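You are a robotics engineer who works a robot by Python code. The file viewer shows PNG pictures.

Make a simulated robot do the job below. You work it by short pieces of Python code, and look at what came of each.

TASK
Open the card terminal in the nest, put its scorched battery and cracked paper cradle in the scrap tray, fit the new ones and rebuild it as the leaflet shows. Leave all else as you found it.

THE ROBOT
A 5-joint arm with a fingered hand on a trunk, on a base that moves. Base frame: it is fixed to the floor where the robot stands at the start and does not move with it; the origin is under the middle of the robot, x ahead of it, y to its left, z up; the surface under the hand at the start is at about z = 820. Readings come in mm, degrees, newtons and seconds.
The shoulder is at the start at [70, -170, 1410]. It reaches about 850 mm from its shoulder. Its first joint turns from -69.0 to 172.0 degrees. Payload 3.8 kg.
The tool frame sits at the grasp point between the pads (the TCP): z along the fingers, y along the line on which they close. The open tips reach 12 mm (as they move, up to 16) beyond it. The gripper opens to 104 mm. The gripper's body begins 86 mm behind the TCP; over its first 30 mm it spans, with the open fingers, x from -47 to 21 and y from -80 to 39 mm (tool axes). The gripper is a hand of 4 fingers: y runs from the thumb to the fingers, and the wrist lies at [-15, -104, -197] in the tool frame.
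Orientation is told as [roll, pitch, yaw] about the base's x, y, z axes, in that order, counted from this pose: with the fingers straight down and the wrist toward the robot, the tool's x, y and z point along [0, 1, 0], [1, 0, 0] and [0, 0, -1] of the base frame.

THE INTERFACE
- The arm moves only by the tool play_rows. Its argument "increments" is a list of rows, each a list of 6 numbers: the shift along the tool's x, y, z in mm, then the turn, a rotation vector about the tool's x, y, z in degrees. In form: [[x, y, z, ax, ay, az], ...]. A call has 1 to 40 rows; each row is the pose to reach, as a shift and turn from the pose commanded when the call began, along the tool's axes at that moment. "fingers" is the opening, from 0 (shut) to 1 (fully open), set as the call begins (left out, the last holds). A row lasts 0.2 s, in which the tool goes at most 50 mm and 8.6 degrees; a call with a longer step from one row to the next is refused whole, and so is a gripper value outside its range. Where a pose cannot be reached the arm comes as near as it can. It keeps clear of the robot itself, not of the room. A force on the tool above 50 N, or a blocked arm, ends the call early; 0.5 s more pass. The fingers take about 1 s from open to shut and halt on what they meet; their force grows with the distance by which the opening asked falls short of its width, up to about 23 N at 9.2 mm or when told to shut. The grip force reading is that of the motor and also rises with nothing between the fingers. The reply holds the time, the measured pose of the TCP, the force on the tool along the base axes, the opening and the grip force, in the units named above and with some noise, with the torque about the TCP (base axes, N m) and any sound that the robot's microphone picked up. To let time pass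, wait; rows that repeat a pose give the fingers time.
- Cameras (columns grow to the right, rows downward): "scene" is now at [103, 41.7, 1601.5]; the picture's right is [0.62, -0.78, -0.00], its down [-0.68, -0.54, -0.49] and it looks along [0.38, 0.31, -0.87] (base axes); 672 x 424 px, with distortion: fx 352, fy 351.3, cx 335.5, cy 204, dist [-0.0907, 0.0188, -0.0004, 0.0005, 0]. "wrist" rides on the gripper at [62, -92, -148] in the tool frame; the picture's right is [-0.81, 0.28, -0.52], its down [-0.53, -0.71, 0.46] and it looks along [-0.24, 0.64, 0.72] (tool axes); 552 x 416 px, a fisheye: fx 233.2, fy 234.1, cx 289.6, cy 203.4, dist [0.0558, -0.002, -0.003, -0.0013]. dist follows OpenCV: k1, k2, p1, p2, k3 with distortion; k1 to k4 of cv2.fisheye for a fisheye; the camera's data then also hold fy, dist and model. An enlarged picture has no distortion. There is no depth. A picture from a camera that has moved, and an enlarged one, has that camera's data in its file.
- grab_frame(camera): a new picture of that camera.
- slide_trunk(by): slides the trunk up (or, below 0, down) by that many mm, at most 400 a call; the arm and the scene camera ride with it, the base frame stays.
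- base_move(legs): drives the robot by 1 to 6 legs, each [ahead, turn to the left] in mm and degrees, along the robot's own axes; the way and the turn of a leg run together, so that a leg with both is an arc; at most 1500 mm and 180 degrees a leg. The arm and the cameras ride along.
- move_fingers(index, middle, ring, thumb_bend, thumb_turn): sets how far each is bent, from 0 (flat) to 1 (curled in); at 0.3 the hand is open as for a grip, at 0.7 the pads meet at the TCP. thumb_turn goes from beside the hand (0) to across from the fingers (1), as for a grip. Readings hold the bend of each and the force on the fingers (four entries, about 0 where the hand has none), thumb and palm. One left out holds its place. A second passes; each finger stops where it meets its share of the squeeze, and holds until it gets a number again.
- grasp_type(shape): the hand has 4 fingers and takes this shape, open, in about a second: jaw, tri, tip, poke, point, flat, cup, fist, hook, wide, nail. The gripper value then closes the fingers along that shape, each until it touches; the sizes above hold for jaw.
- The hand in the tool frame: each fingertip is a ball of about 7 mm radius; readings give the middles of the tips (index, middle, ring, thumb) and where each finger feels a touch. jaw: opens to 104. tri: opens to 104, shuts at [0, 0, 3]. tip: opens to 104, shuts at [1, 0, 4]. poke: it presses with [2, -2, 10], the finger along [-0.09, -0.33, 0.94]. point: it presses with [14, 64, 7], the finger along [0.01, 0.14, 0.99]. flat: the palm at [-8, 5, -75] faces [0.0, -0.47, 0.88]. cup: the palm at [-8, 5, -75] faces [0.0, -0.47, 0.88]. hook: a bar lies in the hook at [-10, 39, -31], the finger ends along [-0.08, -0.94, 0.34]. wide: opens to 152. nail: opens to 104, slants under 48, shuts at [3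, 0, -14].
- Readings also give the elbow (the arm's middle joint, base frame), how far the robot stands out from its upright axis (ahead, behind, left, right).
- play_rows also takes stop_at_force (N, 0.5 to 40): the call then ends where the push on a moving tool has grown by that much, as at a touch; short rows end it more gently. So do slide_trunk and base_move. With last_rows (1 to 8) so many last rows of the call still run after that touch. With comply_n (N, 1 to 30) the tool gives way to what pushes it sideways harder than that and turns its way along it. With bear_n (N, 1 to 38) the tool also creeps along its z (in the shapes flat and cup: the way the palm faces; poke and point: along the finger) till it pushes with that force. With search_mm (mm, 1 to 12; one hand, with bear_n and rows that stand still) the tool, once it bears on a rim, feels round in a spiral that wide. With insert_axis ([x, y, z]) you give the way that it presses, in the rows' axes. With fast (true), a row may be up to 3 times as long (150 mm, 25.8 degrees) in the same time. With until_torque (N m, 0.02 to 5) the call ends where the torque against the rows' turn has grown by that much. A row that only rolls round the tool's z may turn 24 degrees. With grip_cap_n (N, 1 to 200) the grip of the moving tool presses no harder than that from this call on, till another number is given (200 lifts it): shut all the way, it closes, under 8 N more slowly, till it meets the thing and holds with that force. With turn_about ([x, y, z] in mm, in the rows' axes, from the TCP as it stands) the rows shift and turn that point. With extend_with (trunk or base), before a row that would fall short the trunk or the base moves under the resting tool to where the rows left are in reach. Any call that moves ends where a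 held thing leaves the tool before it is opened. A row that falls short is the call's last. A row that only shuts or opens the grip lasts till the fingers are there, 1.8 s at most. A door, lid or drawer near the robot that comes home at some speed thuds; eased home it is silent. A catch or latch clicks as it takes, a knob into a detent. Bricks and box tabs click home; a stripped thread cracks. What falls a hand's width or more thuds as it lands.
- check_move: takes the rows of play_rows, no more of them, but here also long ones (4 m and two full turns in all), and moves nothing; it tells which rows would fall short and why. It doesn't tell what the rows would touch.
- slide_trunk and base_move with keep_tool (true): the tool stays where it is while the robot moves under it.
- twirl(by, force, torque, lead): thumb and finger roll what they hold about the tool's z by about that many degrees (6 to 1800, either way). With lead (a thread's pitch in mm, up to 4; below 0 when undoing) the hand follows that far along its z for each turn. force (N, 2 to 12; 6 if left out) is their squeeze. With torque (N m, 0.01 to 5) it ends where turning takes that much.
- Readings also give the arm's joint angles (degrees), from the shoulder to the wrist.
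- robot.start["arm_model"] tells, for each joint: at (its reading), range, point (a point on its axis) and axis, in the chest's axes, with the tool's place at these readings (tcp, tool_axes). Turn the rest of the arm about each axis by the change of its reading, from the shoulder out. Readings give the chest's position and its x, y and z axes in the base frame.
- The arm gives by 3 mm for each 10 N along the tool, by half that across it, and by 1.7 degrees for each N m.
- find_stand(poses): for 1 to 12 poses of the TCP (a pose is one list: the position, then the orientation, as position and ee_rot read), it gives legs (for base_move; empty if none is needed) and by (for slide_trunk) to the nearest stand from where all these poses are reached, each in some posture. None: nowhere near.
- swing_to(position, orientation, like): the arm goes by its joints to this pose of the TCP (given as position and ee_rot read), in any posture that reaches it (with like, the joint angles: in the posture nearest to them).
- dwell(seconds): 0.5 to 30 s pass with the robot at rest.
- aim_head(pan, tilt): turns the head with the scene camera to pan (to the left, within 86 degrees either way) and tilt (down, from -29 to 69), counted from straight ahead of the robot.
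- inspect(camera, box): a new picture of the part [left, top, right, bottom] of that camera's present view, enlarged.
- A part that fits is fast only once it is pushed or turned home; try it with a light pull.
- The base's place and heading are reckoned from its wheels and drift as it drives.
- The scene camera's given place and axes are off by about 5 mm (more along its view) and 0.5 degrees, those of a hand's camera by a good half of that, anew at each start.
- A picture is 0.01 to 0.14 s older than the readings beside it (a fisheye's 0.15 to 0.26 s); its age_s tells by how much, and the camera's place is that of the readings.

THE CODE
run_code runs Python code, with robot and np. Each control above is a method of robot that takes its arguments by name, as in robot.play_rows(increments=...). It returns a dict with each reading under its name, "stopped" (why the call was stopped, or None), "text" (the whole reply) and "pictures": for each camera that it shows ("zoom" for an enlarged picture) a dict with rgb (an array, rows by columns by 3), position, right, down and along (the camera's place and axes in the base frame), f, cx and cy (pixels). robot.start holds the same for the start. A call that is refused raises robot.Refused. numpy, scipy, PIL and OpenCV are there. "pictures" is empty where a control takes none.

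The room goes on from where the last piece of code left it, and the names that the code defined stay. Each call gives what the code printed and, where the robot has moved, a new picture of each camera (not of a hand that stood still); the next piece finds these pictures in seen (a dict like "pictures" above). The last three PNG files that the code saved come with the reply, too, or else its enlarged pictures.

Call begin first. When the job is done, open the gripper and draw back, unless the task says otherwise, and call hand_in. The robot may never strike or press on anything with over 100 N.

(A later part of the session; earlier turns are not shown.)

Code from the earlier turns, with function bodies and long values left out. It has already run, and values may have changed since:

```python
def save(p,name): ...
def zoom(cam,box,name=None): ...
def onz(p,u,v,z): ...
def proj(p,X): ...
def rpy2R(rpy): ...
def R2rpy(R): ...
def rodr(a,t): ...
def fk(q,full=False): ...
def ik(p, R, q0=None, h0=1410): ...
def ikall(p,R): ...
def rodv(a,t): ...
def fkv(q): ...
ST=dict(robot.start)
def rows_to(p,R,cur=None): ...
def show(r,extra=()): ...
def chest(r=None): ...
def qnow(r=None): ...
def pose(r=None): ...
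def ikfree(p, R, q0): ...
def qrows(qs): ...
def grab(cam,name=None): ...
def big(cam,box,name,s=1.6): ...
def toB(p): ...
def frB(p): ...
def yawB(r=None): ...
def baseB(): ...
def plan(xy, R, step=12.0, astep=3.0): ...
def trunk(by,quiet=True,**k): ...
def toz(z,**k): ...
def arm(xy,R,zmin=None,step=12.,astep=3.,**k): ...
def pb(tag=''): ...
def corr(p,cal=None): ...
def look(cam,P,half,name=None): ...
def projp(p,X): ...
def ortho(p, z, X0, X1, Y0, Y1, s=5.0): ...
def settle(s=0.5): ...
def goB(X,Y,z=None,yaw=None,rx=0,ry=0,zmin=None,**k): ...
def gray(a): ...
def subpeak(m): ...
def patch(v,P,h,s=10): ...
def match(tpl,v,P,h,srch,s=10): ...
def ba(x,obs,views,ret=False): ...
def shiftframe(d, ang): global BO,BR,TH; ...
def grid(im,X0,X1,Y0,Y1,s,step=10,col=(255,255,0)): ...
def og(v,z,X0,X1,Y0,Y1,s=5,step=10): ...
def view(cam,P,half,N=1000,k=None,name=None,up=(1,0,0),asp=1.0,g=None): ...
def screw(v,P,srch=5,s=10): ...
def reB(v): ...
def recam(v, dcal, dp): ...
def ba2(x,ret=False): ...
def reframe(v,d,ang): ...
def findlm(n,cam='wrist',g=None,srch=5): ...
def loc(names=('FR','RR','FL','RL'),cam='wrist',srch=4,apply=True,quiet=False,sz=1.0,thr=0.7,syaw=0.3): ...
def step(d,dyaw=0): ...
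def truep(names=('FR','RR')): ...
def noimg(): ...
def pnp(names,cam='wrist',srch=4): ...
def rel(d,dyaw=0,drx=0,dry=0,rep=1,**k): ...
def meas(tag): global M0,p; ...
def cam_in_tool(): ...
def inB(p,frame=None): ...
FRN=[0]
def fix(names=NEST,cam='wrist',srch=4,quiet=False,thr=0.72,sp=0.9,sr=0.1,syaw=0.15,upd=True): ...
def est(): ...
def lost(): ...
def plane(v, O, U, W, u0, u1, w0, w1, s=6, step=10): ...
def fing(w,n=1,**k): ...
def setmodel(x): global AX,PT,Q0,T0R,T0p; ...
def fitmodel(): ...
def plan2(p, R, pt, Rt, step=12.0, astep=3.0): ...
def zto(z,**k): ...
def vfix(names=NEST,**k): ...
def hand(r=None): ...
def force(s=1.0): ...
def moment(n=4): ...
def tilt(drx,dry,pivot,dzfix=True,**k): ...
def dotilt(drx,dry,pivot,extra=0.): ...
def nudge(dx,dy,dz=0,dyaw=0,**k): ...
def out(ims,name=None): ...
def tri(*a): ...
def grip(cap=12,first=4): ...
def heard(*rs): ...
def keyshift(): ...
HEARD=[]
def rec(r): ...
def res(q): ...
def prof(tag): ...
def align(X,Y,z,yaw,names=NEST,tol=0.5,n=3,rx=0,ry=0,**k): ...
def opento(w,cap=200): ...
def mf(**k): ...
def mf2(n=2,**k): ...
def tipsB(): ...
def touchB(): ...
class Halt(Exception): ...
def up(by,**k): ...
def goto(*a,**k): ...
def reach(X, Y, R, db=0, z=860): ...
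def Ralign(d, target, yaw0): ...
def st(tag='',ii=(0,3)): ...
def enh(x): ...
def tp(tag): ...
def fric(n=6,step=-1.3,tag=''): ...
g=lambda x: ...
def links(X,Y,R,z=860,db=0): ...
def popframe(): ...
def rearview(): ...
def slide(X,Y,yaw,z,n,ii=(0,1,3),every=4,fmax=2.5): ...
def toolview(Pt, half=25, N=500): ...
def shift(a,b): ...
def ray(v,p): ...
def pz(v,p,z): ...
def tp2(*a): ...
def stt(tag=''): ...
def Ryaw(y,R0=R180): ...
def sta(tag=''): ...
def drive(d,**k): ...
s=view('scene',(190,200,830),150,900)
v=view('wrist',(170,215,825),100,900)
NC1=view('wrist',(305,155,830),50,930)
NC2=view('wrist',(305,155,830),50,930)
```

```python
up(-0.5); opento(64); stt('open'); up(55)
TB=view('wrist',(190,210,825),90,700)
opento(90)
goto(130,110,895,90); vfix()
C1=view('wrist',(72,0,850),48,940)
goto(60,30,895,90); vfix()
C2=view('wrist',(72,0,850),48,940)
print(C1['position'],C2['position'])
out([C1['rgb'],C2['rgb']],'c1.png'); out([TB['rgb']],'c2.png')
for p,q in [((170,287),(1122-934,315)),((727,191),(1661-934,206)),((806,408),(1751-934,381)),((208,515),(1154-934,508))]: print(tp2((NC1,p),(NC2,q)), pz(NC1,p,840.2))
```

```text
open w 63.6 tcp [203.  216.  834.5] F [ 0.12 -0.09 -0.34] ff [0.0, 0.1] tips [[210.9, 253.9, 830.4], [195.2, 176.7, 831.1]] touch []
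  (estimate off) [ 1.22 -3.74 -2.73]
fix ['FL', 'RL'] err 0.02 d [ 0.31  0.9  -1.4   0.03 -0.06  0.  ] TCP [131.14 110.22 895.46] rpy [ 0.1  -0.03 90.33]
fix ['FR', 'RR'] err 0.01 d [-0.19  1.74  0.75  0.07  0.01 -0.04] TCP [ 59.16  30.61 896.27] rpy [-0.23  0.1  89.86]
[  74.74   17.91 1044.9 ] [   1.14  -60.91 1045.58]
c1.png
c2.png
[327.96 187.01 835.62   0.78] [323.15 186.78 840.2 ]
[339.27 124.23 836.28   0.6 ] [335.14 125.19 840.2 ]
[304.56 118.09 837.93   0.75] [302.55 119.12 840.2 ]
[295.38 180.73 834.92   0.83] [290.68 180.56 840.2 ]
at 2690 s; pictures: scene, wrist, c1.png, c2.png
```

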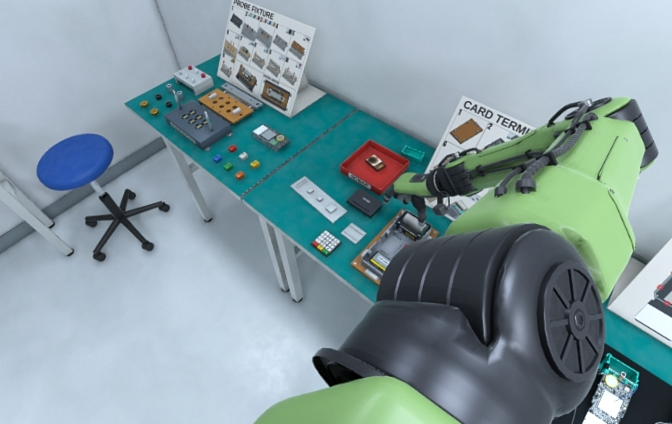

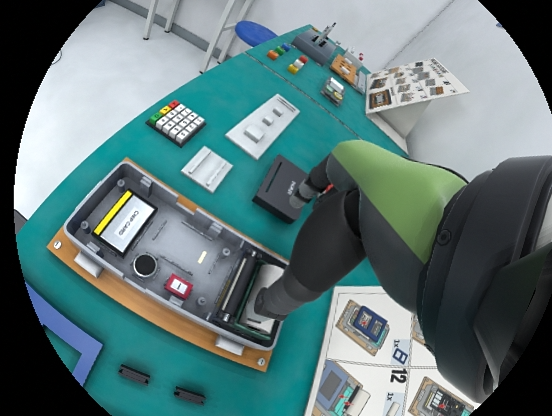

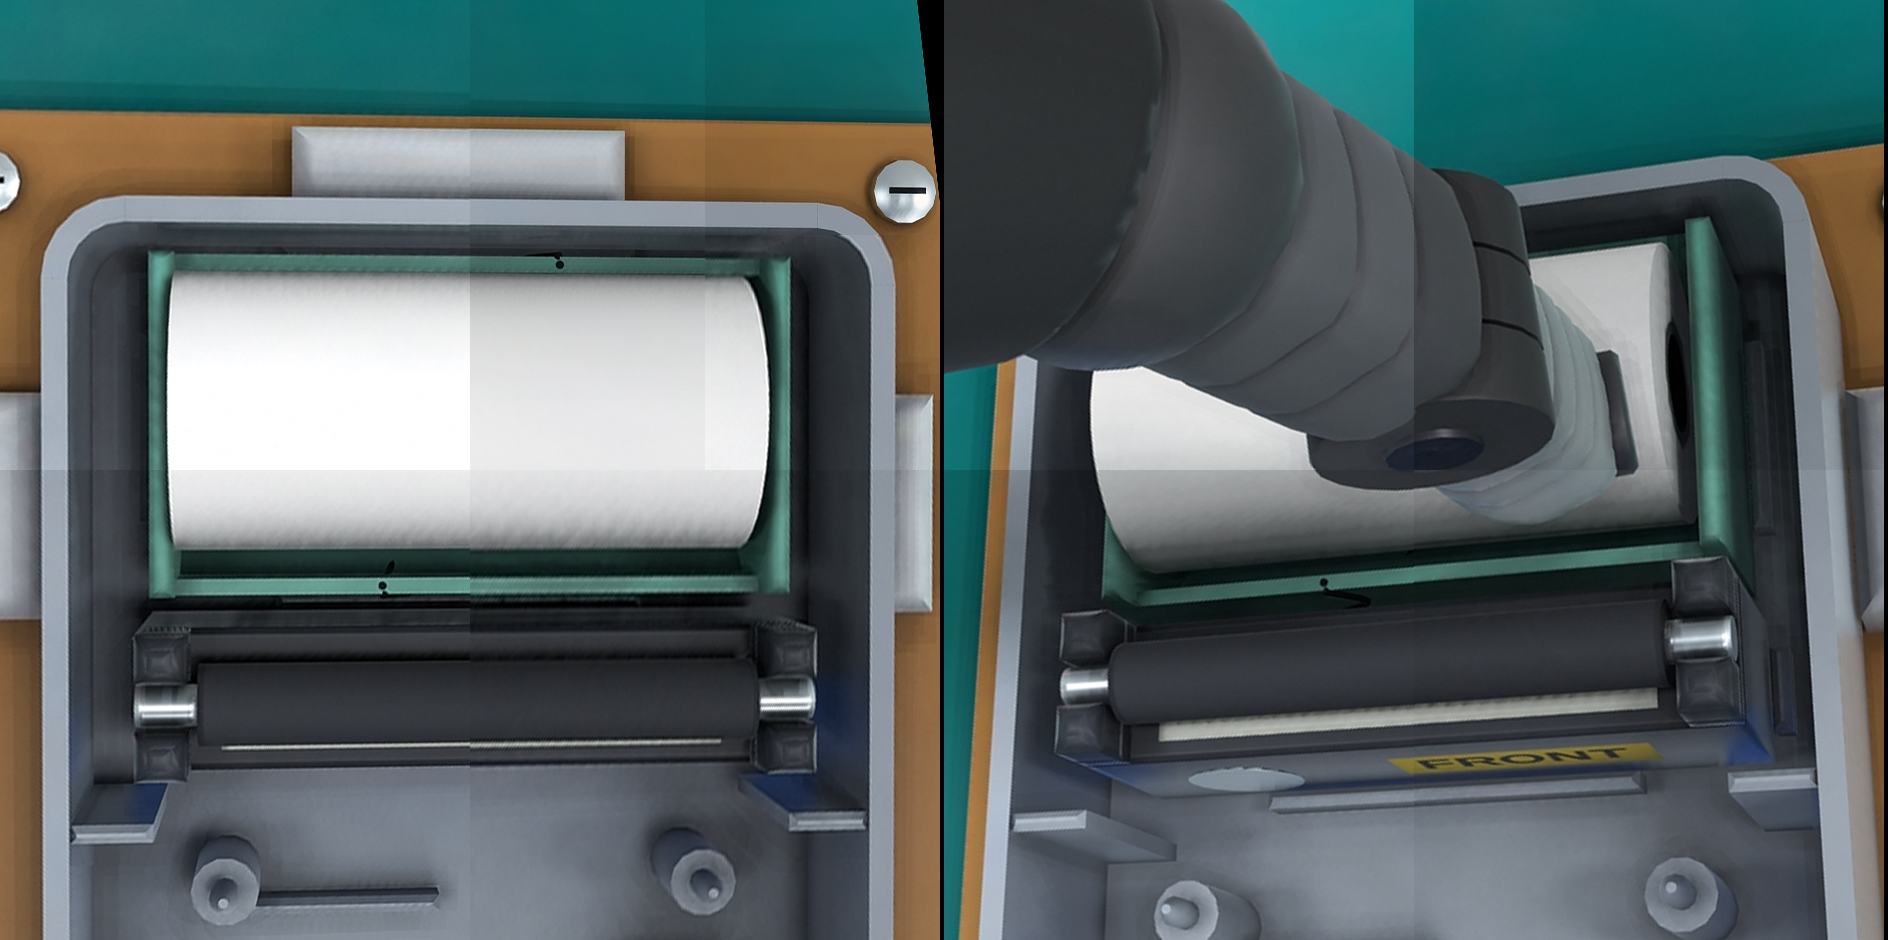

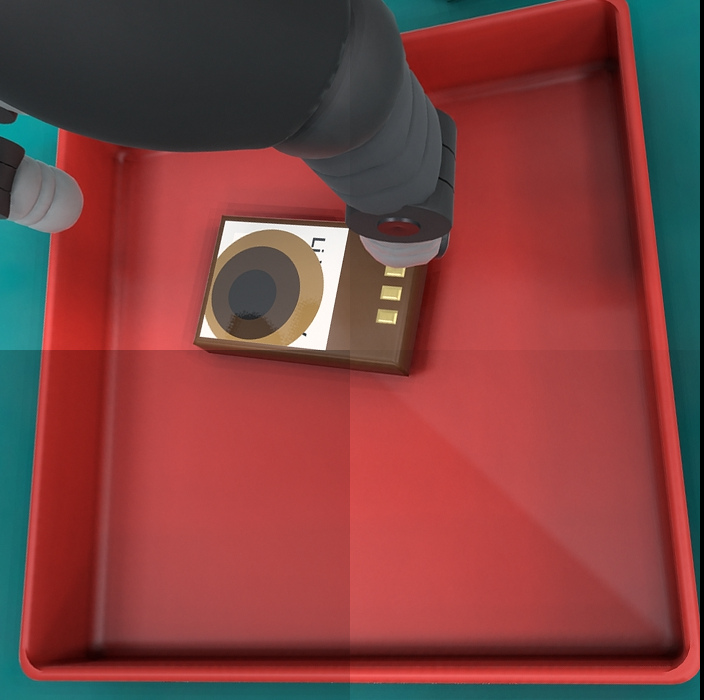

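```python
for n,p,q in [('endR rear top',(778,259),(1697-944,221)),('endR front top',(778,590),(1712-944,548)),('crack front',(382,586),(1324-944,582)),('rim corner',(818,205),(1735-944,160))]:
    print(n,tp2((C1,p),(C2,q)))
print('crest',pz(C1,(167,410),864.3),pz(C1,(770,410),864.3))
print('sides',pz(C1,(470,273),850.5),pz(C1,(470,548),850.5))
for n,p,z in [('endL outer rear',(149,251),854.5),('endL inner front',(175,597),854.5),('endR outer rear',(790,258),854.5),('endR inner front',(765,592),854.5),('front wall in',(470,577),851.6),('front wall out',(470,595),851.6),('rear wall out',(470,256),851.6),('rear wall in',(470,273),851.6),('rimL in',(70,450),857.6),('rimR in',(870,450),857.6),('rim rear in',(470,227),857.6),('printer rear',(470,630),858),('post RL',(134,633),864),('post RR',(817,633),864)]:
    print(n,pz(C1,p,z))
out([og(C1,854.5,35,105,-45,45,s=14,step=5)])
```

```text
endR rear top [ 93.34 -30.91 854.68   0.06]
endR front top [ 59.69 -30.93 854.32   0.15]
crack front [ 60.32   8.98 851.66   0.06]
rim corner [ 98.89 -34.97 855.43   0.28]
crest [ 77.79  29.64 864.3 ] [ 77.88 -27.65 864.3 ]
sides [ 92.    -0.01 850.5 ] [ 64.    -0.01 850.5 ]
endL outer rear [ 93.54  31.99 854.5 ]
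endL inner front [ 59.54  29.54 854.5 ]
endR outer rear [ 93.42 -32.15 854.5 ]
endR inner front [ 59.61 -29.65 854.5 ]
front wall in [ 61.12   0.1  851.6 ]
front wall out [ 59.3   0.1 851.6]
rear wall out [ 93.62   0.1  851.6 ]
rear wall in [ 91.9   0.1 851.6]
rimL in [ 74.03  39.33 857.6 ]
rimR in [ 74.01 -39.54 857.6 ]
rim rear in [ 95.87   0.65 857.6 ]
printer rear [ 56.37   0.69 858.  ]
post RL [ 56.96  32.75 864.  ]
post RR [ 56.37 -32.39 864.  ]
o127.png
at 2690 s; pictures: o127.png
```

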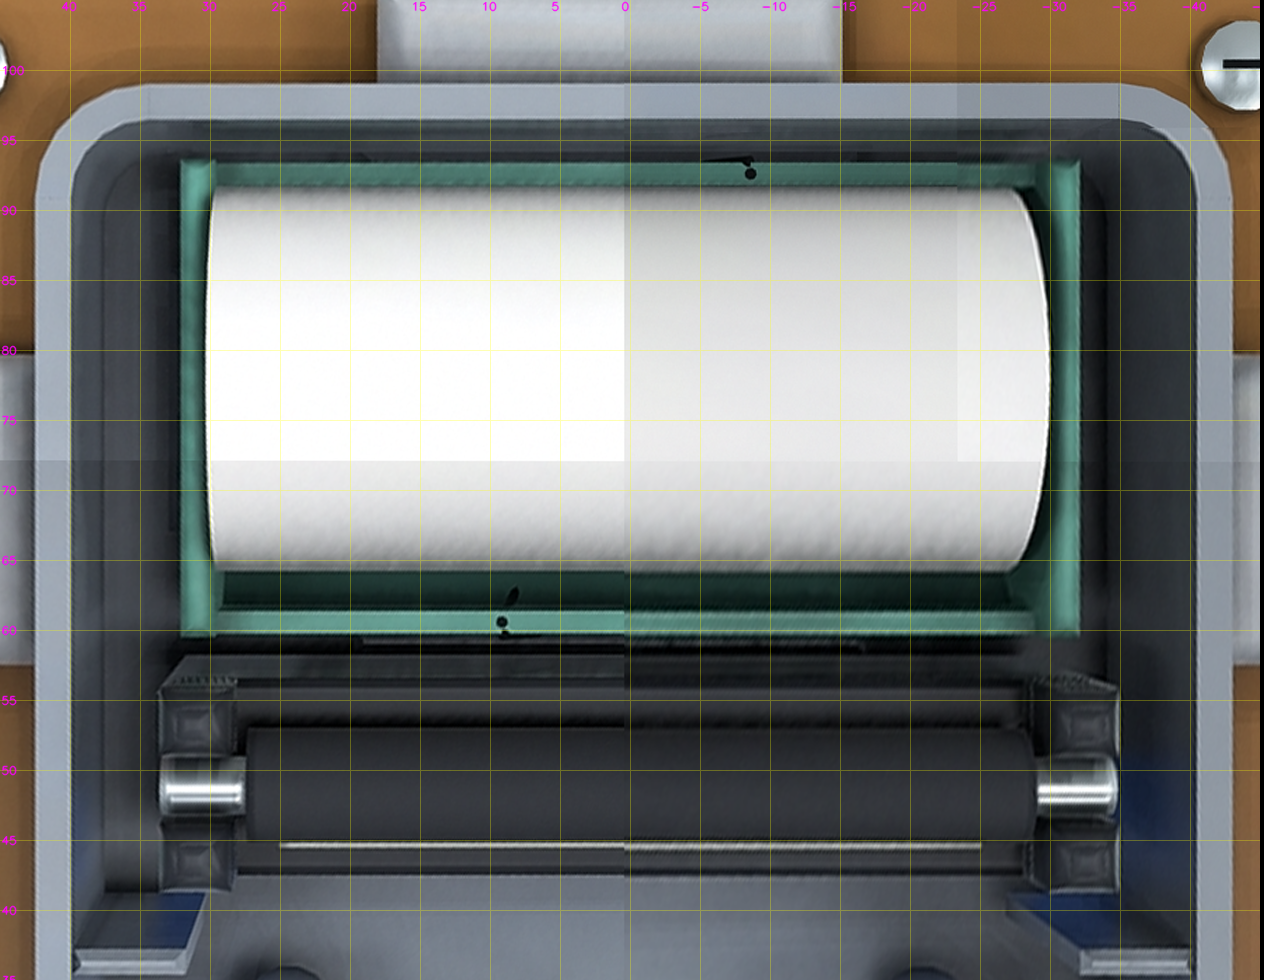

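```python
rec(robot.grasp_type(shape='nail')); opento(53)
goto(75.5,0.6,880,90); align(75.5,0.6,868,90)
print(ST['width'],ST['fingertips'])
up(-14,stop_at_force=1.5); stt('touch')
grip(6,3); stt('g')
a=view('wrist',(72,0,860),45,900); out([a['rgb']])
```

```text
aligned [ 75.65   0.69 868.  ] [-0.03  0.18 89.94] tries 3
52.9 [[0.9, 34.1, -9.5], [-8.6, -4.1, -46.9], [-24.9, -7.3, -56.1], [-0.6, -35.2, -11.5]]
t 2702.3 pos [602.2, 203.0, 855.0] rot [0.0, 0.0, 98.3] F [-0.3, -0.1, 1.5] w 53.5 h 1362.4 q [-52.7, 73.2, 74.3, 13.9, 75.5] stop the force on the tool changed by as much as was asked; the commanded pose is now the measured one
touch w 53.5 tcp [ 75.6   0.7 855. ] F [-0.18 -0.38  0.61] ff [1.6, 2.1] tips [[76.0, 34.6, 865.7], [76.2, -34.5, 866.6]] touch [[75.6, 28.4, 863.5], None, None, [76.5, -28.7, 863.4]]
w 53.1 ff 6.5 [4.9, 0.0, 0.0, 0.1, 4.8, 0.1] tips [[0.2, 33.1, -9.9], [-9.3, -3.7, -58.2], [-25.5, -4.4, -64.6], [0.7, -34.1, -12.2]] F [1.0, -0.1, 0.9] M [-0.05, 0.02, 0.03]
touch [[0.0, 28.0, -8.8], None, None, [0.8, -28.3, -8.6]] F [-0.13 -0.07  0.29]
g w 53.1 tcp [ 75.6   0.7 855. ] F [0.24 0.05 0.39] ff [5.0, 4.6] tips [[75.5, 33.8, 864.8], [74.9, -33.4, 867.3]] touch [[75.8, 29.3, 864.0], None, None, [75.5, -28.6, 864.0]]
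o128.png
at 2707 s; pictures: scene, wrist, o128.png
```

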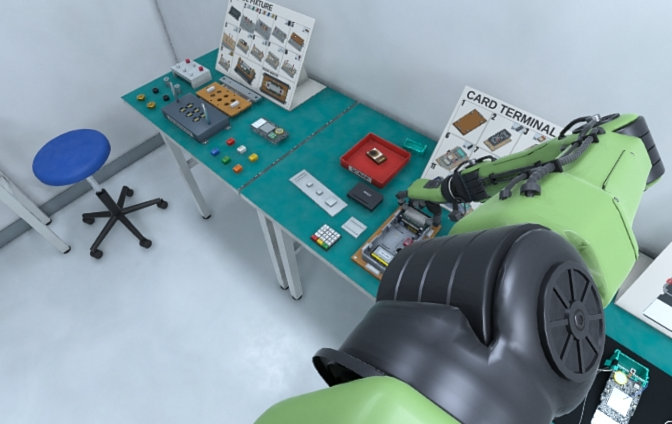

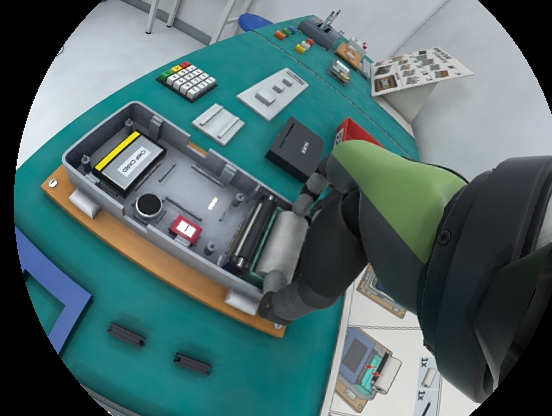

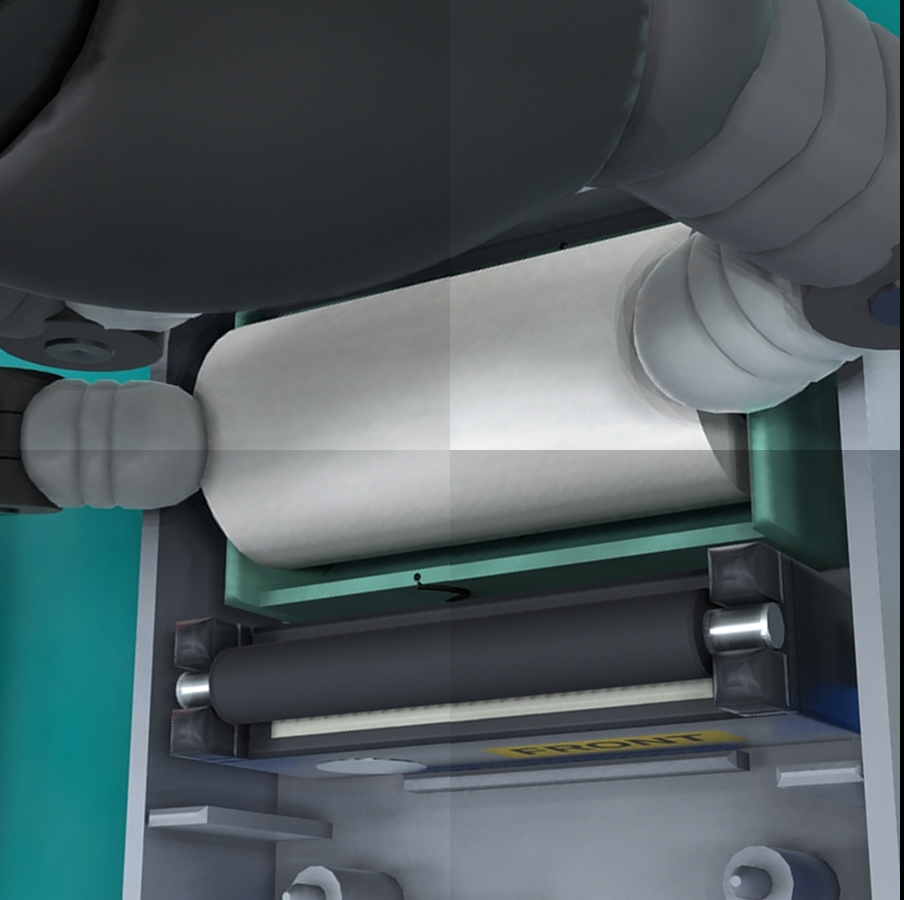

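```python
ims=[]
for dz in (2,3,5,8):
    up(dz,stop_at_force=3); settle(0.5); stt(str(dz))
    ims.append(view('wrist',(72,0,860),45,470)['rgb'])
out(ims); print(HEARD[-2:])
```

```text
2 w 53.1 tcp [ 75.6   0.7 857. ] F [-0.72 -1.5   4.33] ff [3.9, 6.8] tips [[75.5, 33.2, 866.7], [75.3, -32.6, 868.7]] touch [[75.5, 28.0, 865.8], None, None, [77.5, -28.2, 861.8]]
3 w 52.6 tcp [ 75.6   0.7 860. ] F [ 0.   -0.32 -0.42] ff [4.3, 5.1] tips [[74.5, 32.6, 871.7], [75.7, -31.4, 871.1]] touch [[76.2, 27.3, 870.7], None, None, [78.9, -28.7, 863.4]]
5 w 52.9 tcp [ 75.6   0.7 865. ] F [-0.38 -0.92 -0.04] ff [3.7, 5.0] tips [[75.4, 32.4, 874.8], [75.7, -31.4, 876.1]] touch [[75.8, 27.5, 873.9], None, None, [78.1, -28.9, 868.3]]
8 w 53.0 tcp [ 75.6   0.7 873. ] F [ 0.03 -0.41 -0.2 ] ff [3.9, 4.6] tips [[75.4, 32.4, 882.8], [75.7, -31.4, 884.1]] touch [[75.2, 28.1, 882.5], None, None, [78.1, -29.4, 876.0]]
o129.png
[(2216.2, 'heard: snap'), (2601.0, 'heard: pop')]
at 2716 s; pictures: scene, wrist, o129.png
```

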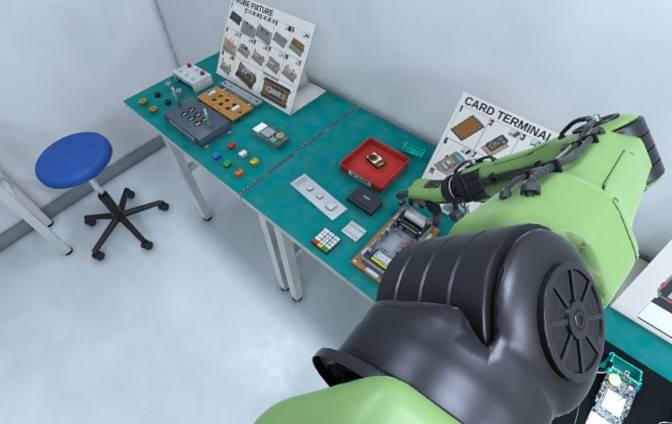

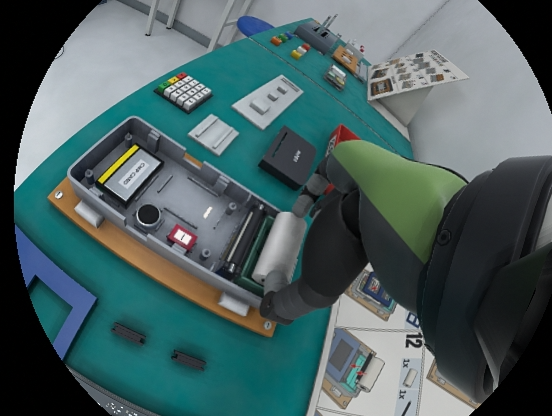

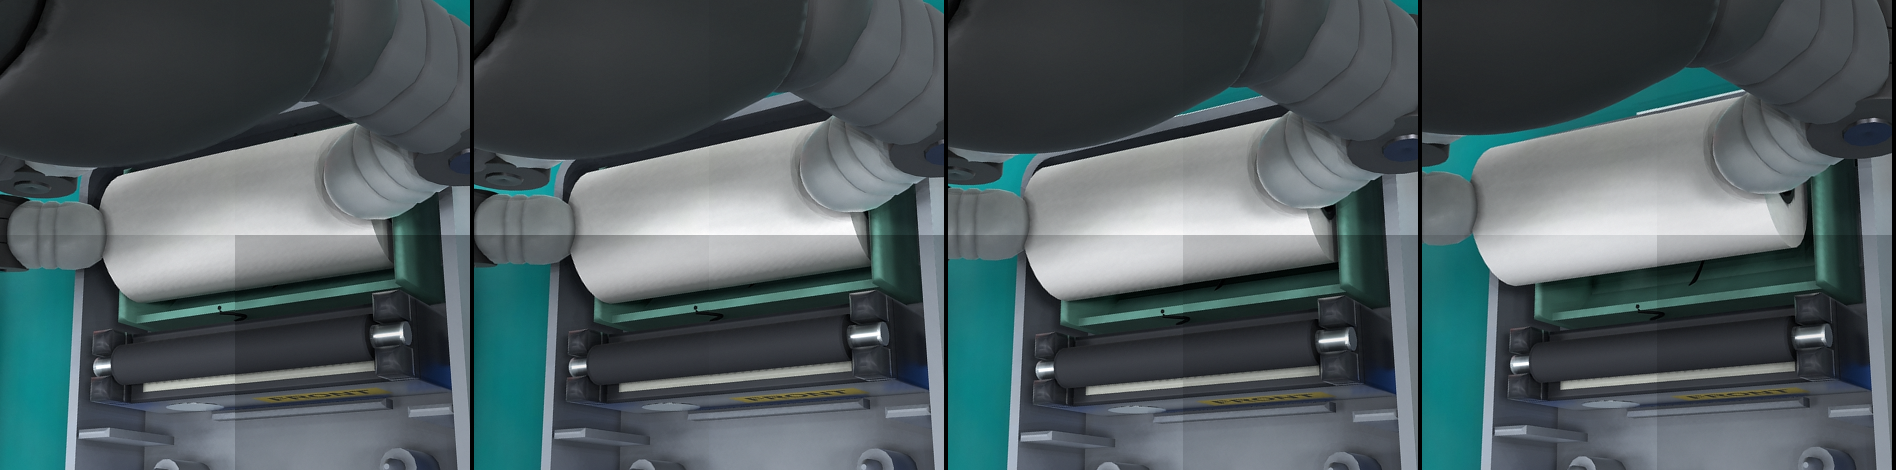

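```python
up(18); stt()
goto(60,80,891,90,step=6); goto(-5,112,885,90,step=6); vfix(); stt()
v=view('wrist',(-35,112,825),45,900)
goto(-36,112,885,90,step=6); vfix(); stt()
v2=view('wrist',(-35,112,825),45,900)
print(v['position'],v2['position'])
out([v['rgb'],v2['rgb']],'r1.png'); out([og(v,826,-70,0,75,150,s=10,step=5)],'r2.png')
```

```text
w 53.0 tcp [ 75.6   0.7 891. ] F [ 0.29  0.52 -0.52] ff [4.1, 4.3] tips [[75.4, 32.4, 900.8], [75.7, -31.4, 902.1]] touch [[75.2, 27.3, 899.5], None, None, [78.9, -28.6, 893.7]]
fix ['FR', 'FL', 'RL'] err 0.03 d [-0.84 -0.36 -1.54 -0.04  0.12  0.06] TCP [ -4.59 111.77 883.97] rpy [ 0.07  0.17 89.91]
 w 53.4 tcp [ -4.6 111.8 884. ] F [ 0.07  0.07 -0.38] ff [3.7, 3.9] tips [[-4.8, 143.5, 893.8], [-4.9, 79.0, 895.1]] touch [[-4.8, 139.0, 891.8], None, None, [-1.2, 82.4, 887.0]]
fix ['FR', 'FL', 'RL'] err 0.12 d [ 0.65 -1.14  0.44 -0.15  0.34  0.14] TCP [-36.98 110.8  885.76] rpy [-0.03 -0.09 89.91]
 w 53.1 tcp [-37.  110.8 885.8] F [-0.03  0.11 -0.17] ff [4.0, 4.3] tips [[-36.6, 142.7, 896.7], [-36.9, 77.6, 896.4]] touch [[-37.3, 138.6, 895.0], None, None, [-32.8, 81.5, 888.8]]
[ -61.76   20.38 1033.69] [ -94.67   18.4  1033.52]
r1.png
r2.png
at 2730 s; pictures: scene, wrist, r1.png, r2.png
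```

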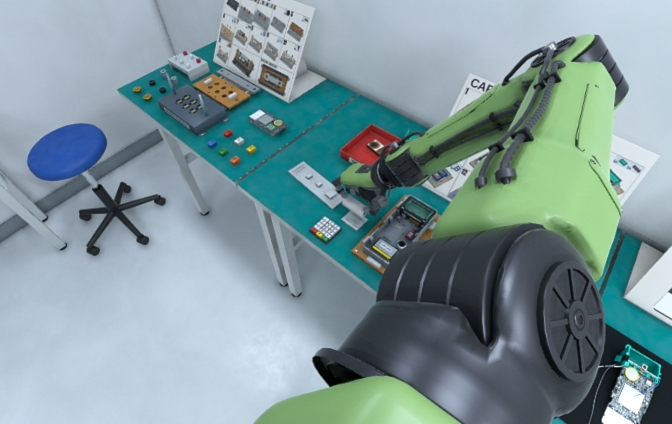

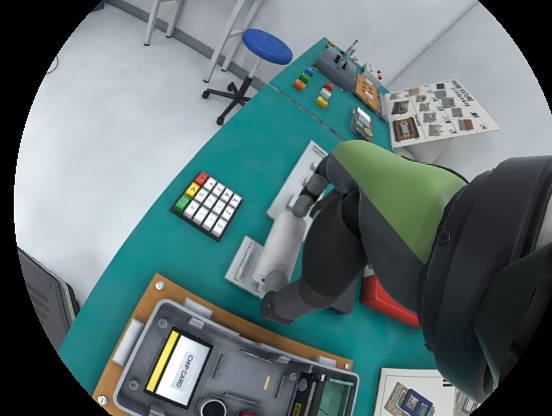

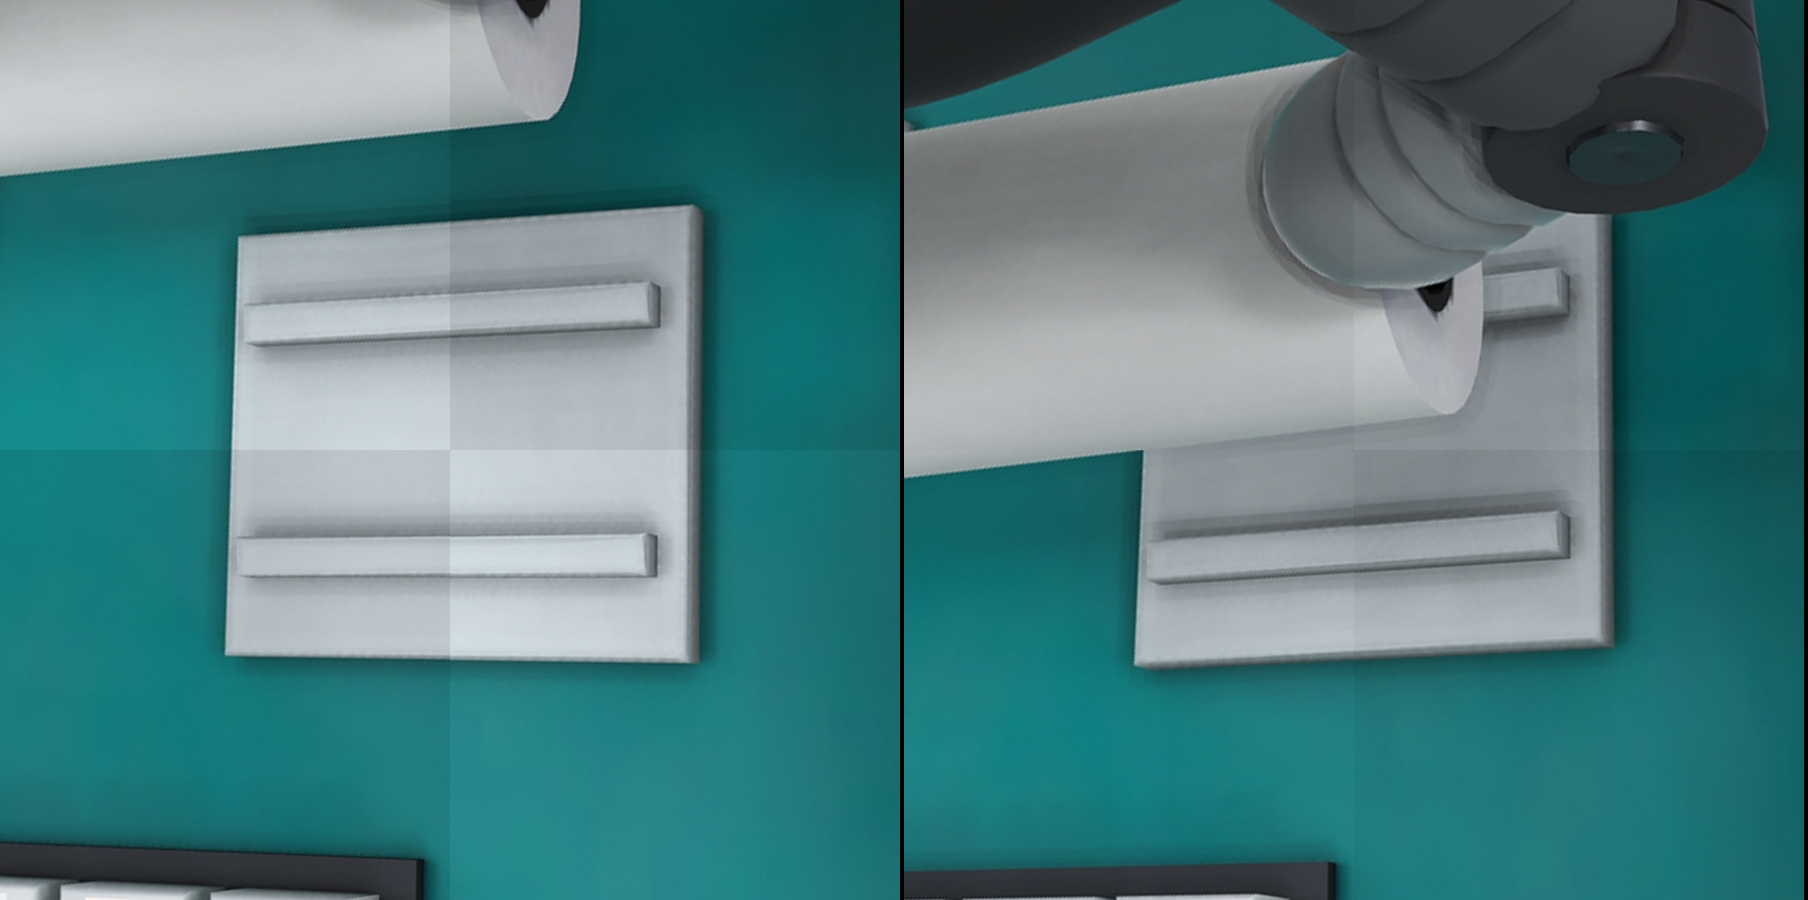

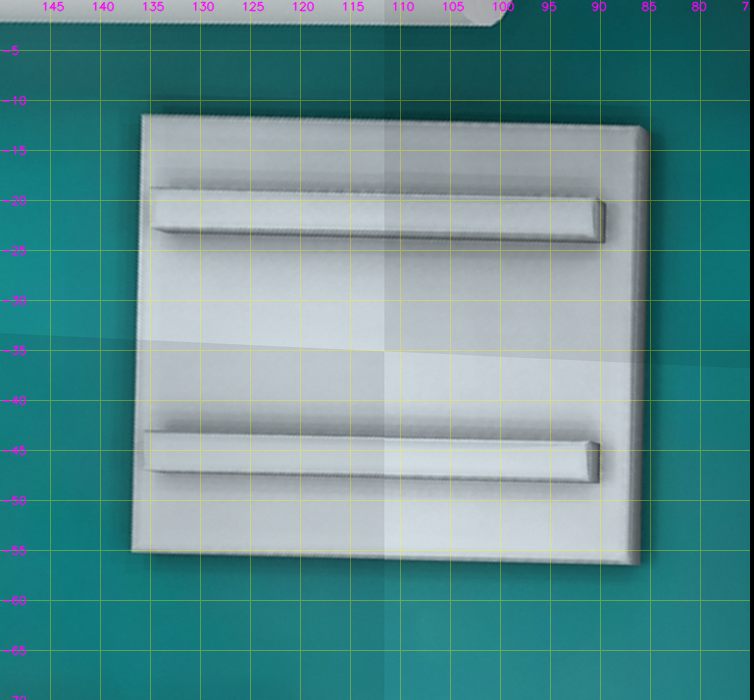

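```python
goto(-35,112,885,89,step=6)
zto(852,stop_at_force=2)
ims=[]
for i in range(8):
    up(-1.5); F=force(0.6); print(est()[0].round(1),F,ST['finger forces'])
    if F[2]>0.8: break
stt(); ims.append(view('wrist',(-34,112,835),45,900)['rgb'])
opento(62,4); stt('open'); up(30)
ims.append(view('wrist',(-34,112,835),45,900)['rgb'])
out(ims)
```

```text
[-35.  112.  850.5] [ 0.07 -0.21 -0.57] [4.1, 0.0, 0.1, 0.0, 4.3, 0.1]
[-35. 112. 849.] [-0.27  0.17 -0.49] [4.1, 0.0, 0.0, 0.1, 4.3, 0.0]
[-35.  112.  847.5] [-0.12  0.2   0.19] [4.3, 0.0, 0.0, 0.1, 4.4, 0.1]
[-35. 112. 846.] [-0.41 -0.24  2.15] [4.5, 0.0, 0.1, 0.1, 5.4, 0.0]
 w 53.1 tcp [-35. 112. 846.] F [-0.68  0.14  2.2 ] ff [4.5, 5.4] tips [[-34.1, 143.9, 856.9], [-36.2, 79.2, 857.9]] touch [[-35.3, 140.1, 855.0], None, None, [-33.0, 82.4, 850.1]]
open w 61.9 tcp [-35. 112. 846.] F [-0.06 -0.17 -0.14] ff [0.1, 0.0] tips [[-34.3, 150.0, 848.6], [-35.9, 74.0, 850.8]] touch []
o130.png
at 2743 s; pictures: scene, wrist, o130.png
```

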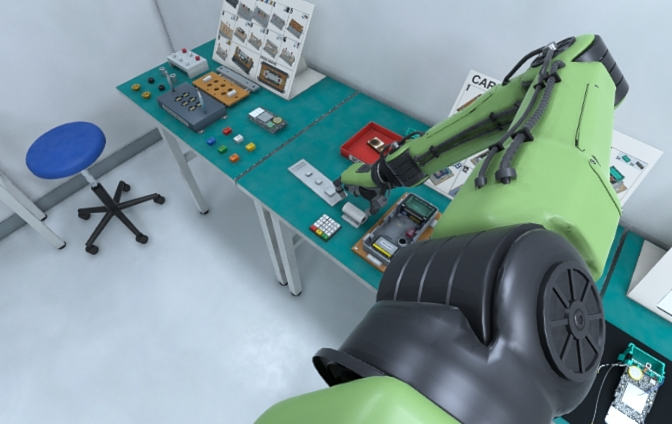

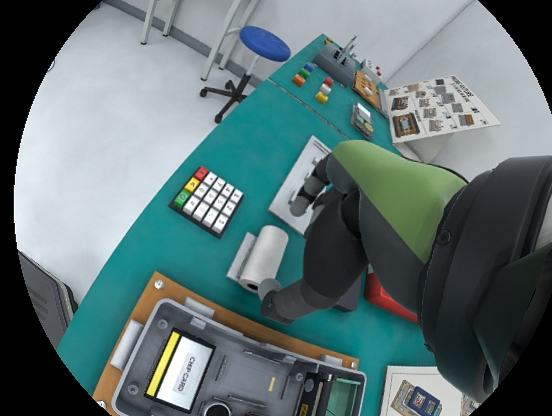

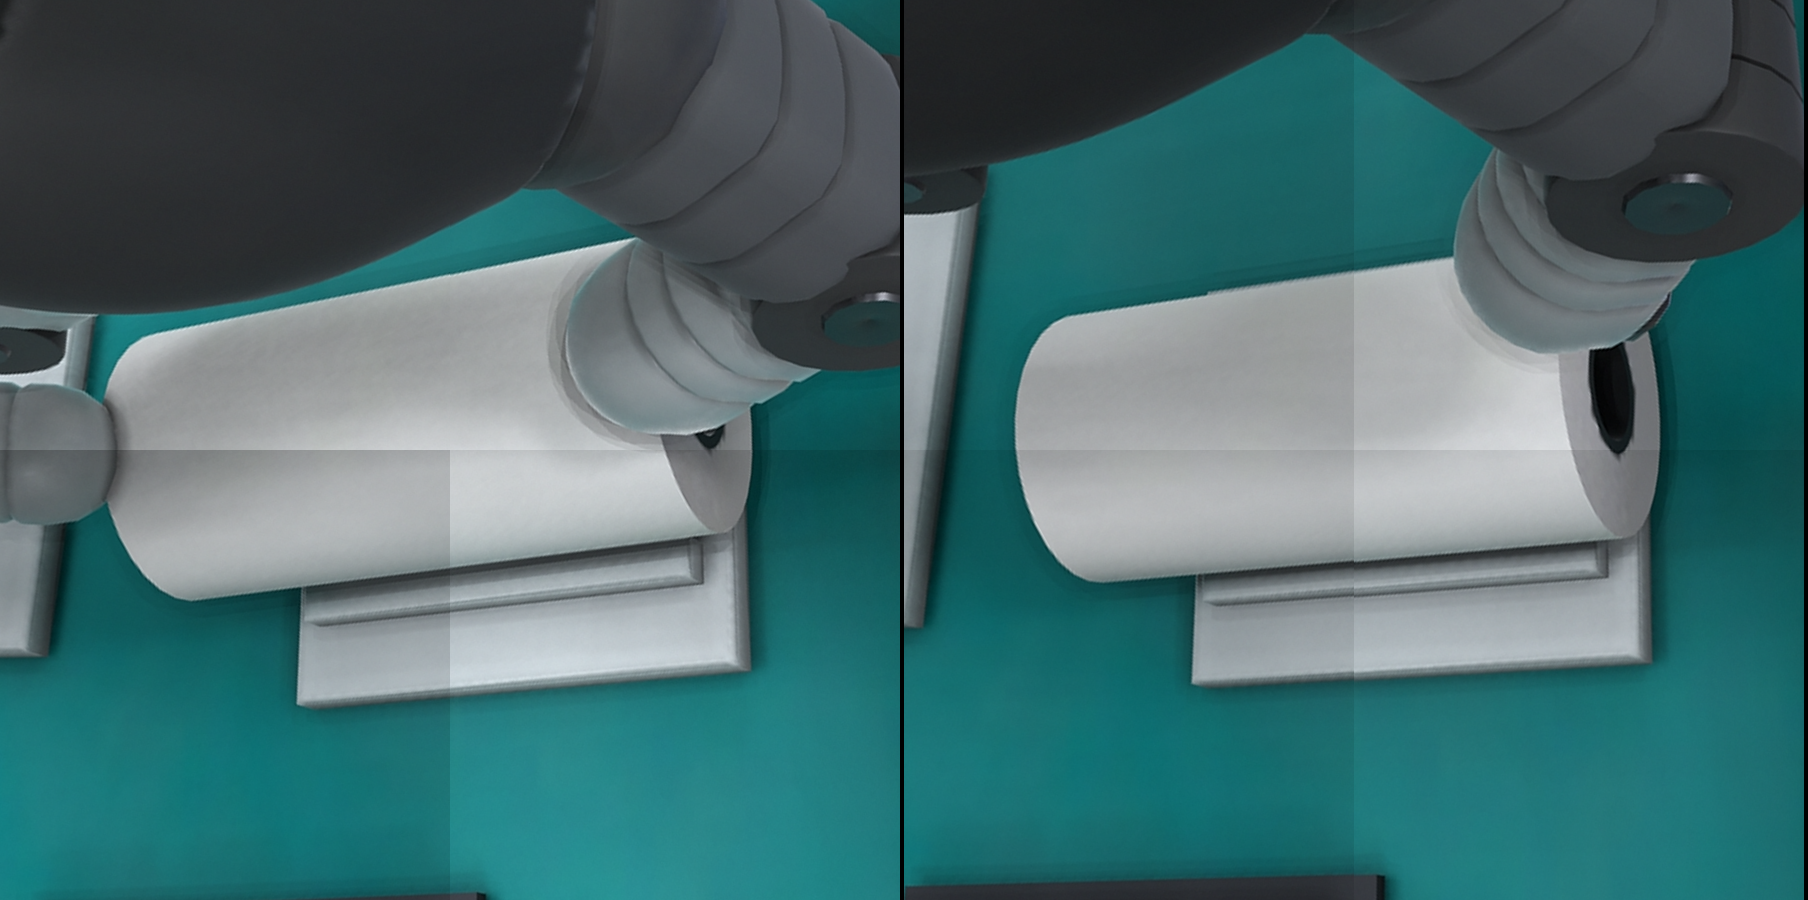

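```python
zto(890); rec(robot.grasp_type(shape='tip')); opento(90)
goto(130,100,895,90); vfix()
C3=view('wrist',(76,0,845),42,940)
opento(18)
goto(76.5,0,885,90); align(76.5,0,875,90)
C4=view('wrist',(76,0,845),42,940)
print(ST['fingertips'],C3['position'],C4['position'])
out([C3['rgb'],C4['rgb']])
```

```text
fix ['RR', 'FL', 'RL'] err 0.06 d [-0.05  0.95 -0.73 -0.01 -0.12 -0.05] TCP [129.35 101.7  893.67] rpy [-0.28 -0.32 90.14]
aligned [ 76.37  -0.37 875.6 ] [ 0.16  0.03 90.13] tries 2
[[0.0, 16.2, 5.0], [-8.8, -3.8, -46.1], [-25.4, -6.7, -54.7], [-0.2, -16.3, 2.8]] [  71.65    8.82 1042.27] [  19.8   -92.33 1025.19]
o131.png
at 2762 s; pictures: scene, wrist, o131.png
```

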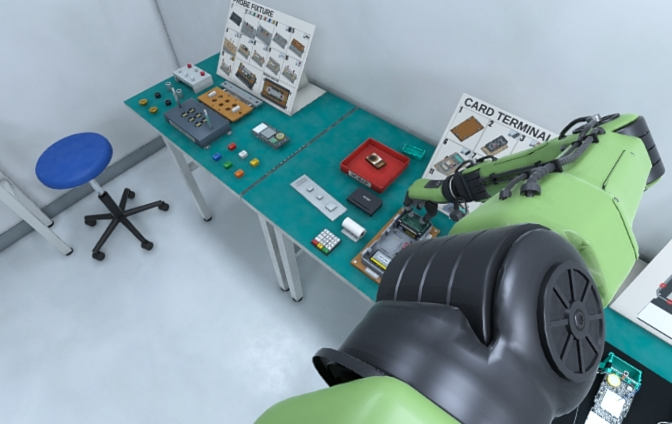

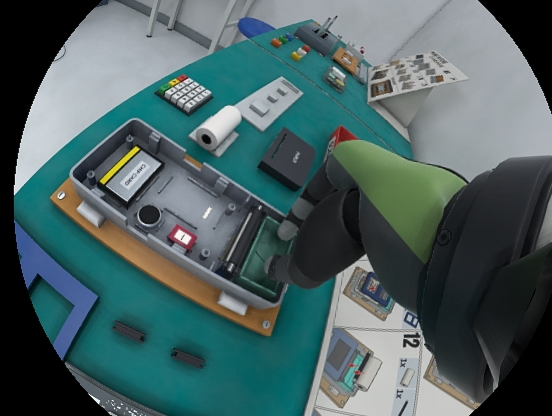

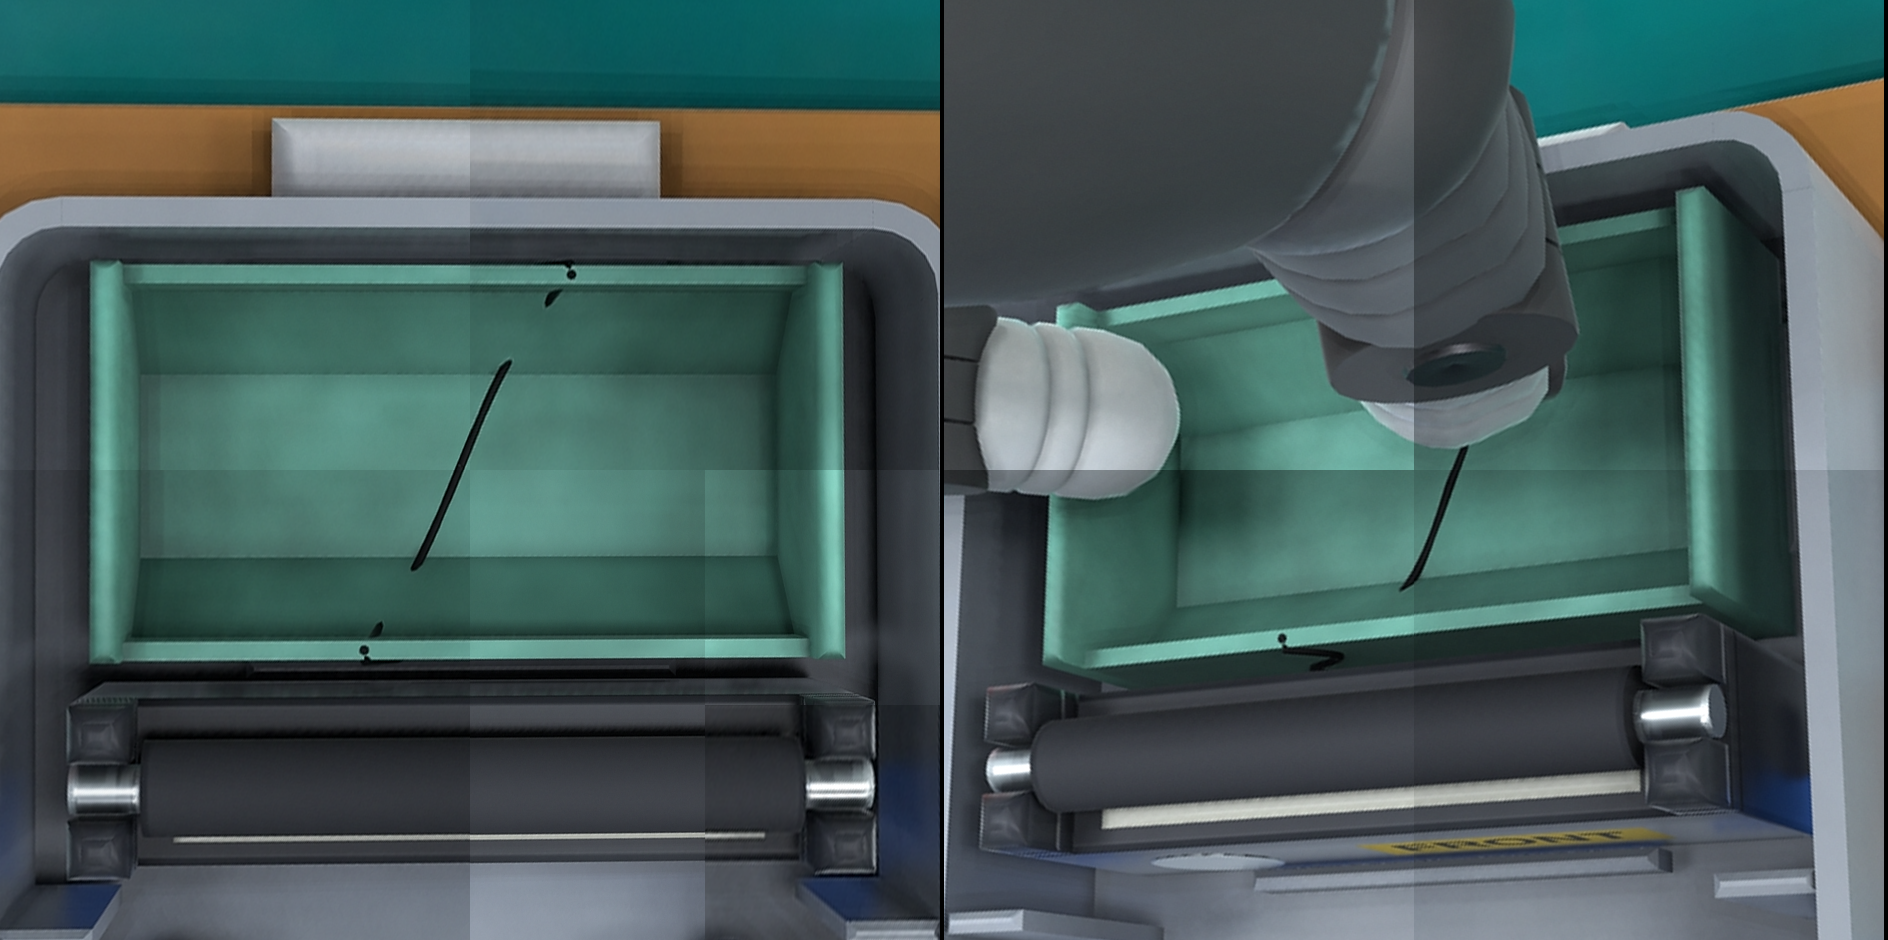

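```python
goto(76.5,-0.6,875,90)
zto(851.5,stop_at_force=2); stt('in')
for w in (23,27,31,35):
    opento(w,8); stt(str(w))
    if min(ST['finger forces'][0],ST['finger forces'][4])>3.5: break
v=view('wrist',(76,0,850),42,900); out([v['rgb']])
```

```text
in w 16.9 tcp [ 76.5  -0.6 851.5] F [-0.26  0.05  0.07] ff [0.0, 0.0] tips [[76.5, 15.6, 846.5], [76.7, -16.9, 848.7]] touch []
23 w 23.0 tcp [ 76.5  -0.6 851.5] F [-0.02  0.43  1.12] ff [2.0, 2.3] tips [[75.7, 16.4, 847.8], [76.5, -19.7, 848.1]] touch [[75.4, 28.6, 853.7], None, None, [77.0, -30.4, 854.1]]
27 w 23.6 tcp [ 76.5  -0.6 851.5] F [0.04 0.21 2.55] ff [9.8, 9.6] tips [[76.3, 17.1, 847.8], [76.5, -19.7, 848.1]] touch [[74.9, 28.8, 854.1], None, None, [77.3, -30.2, 853.3]]
o132.png
at 2769 s; pictures: scene, wrist, o132.png
```

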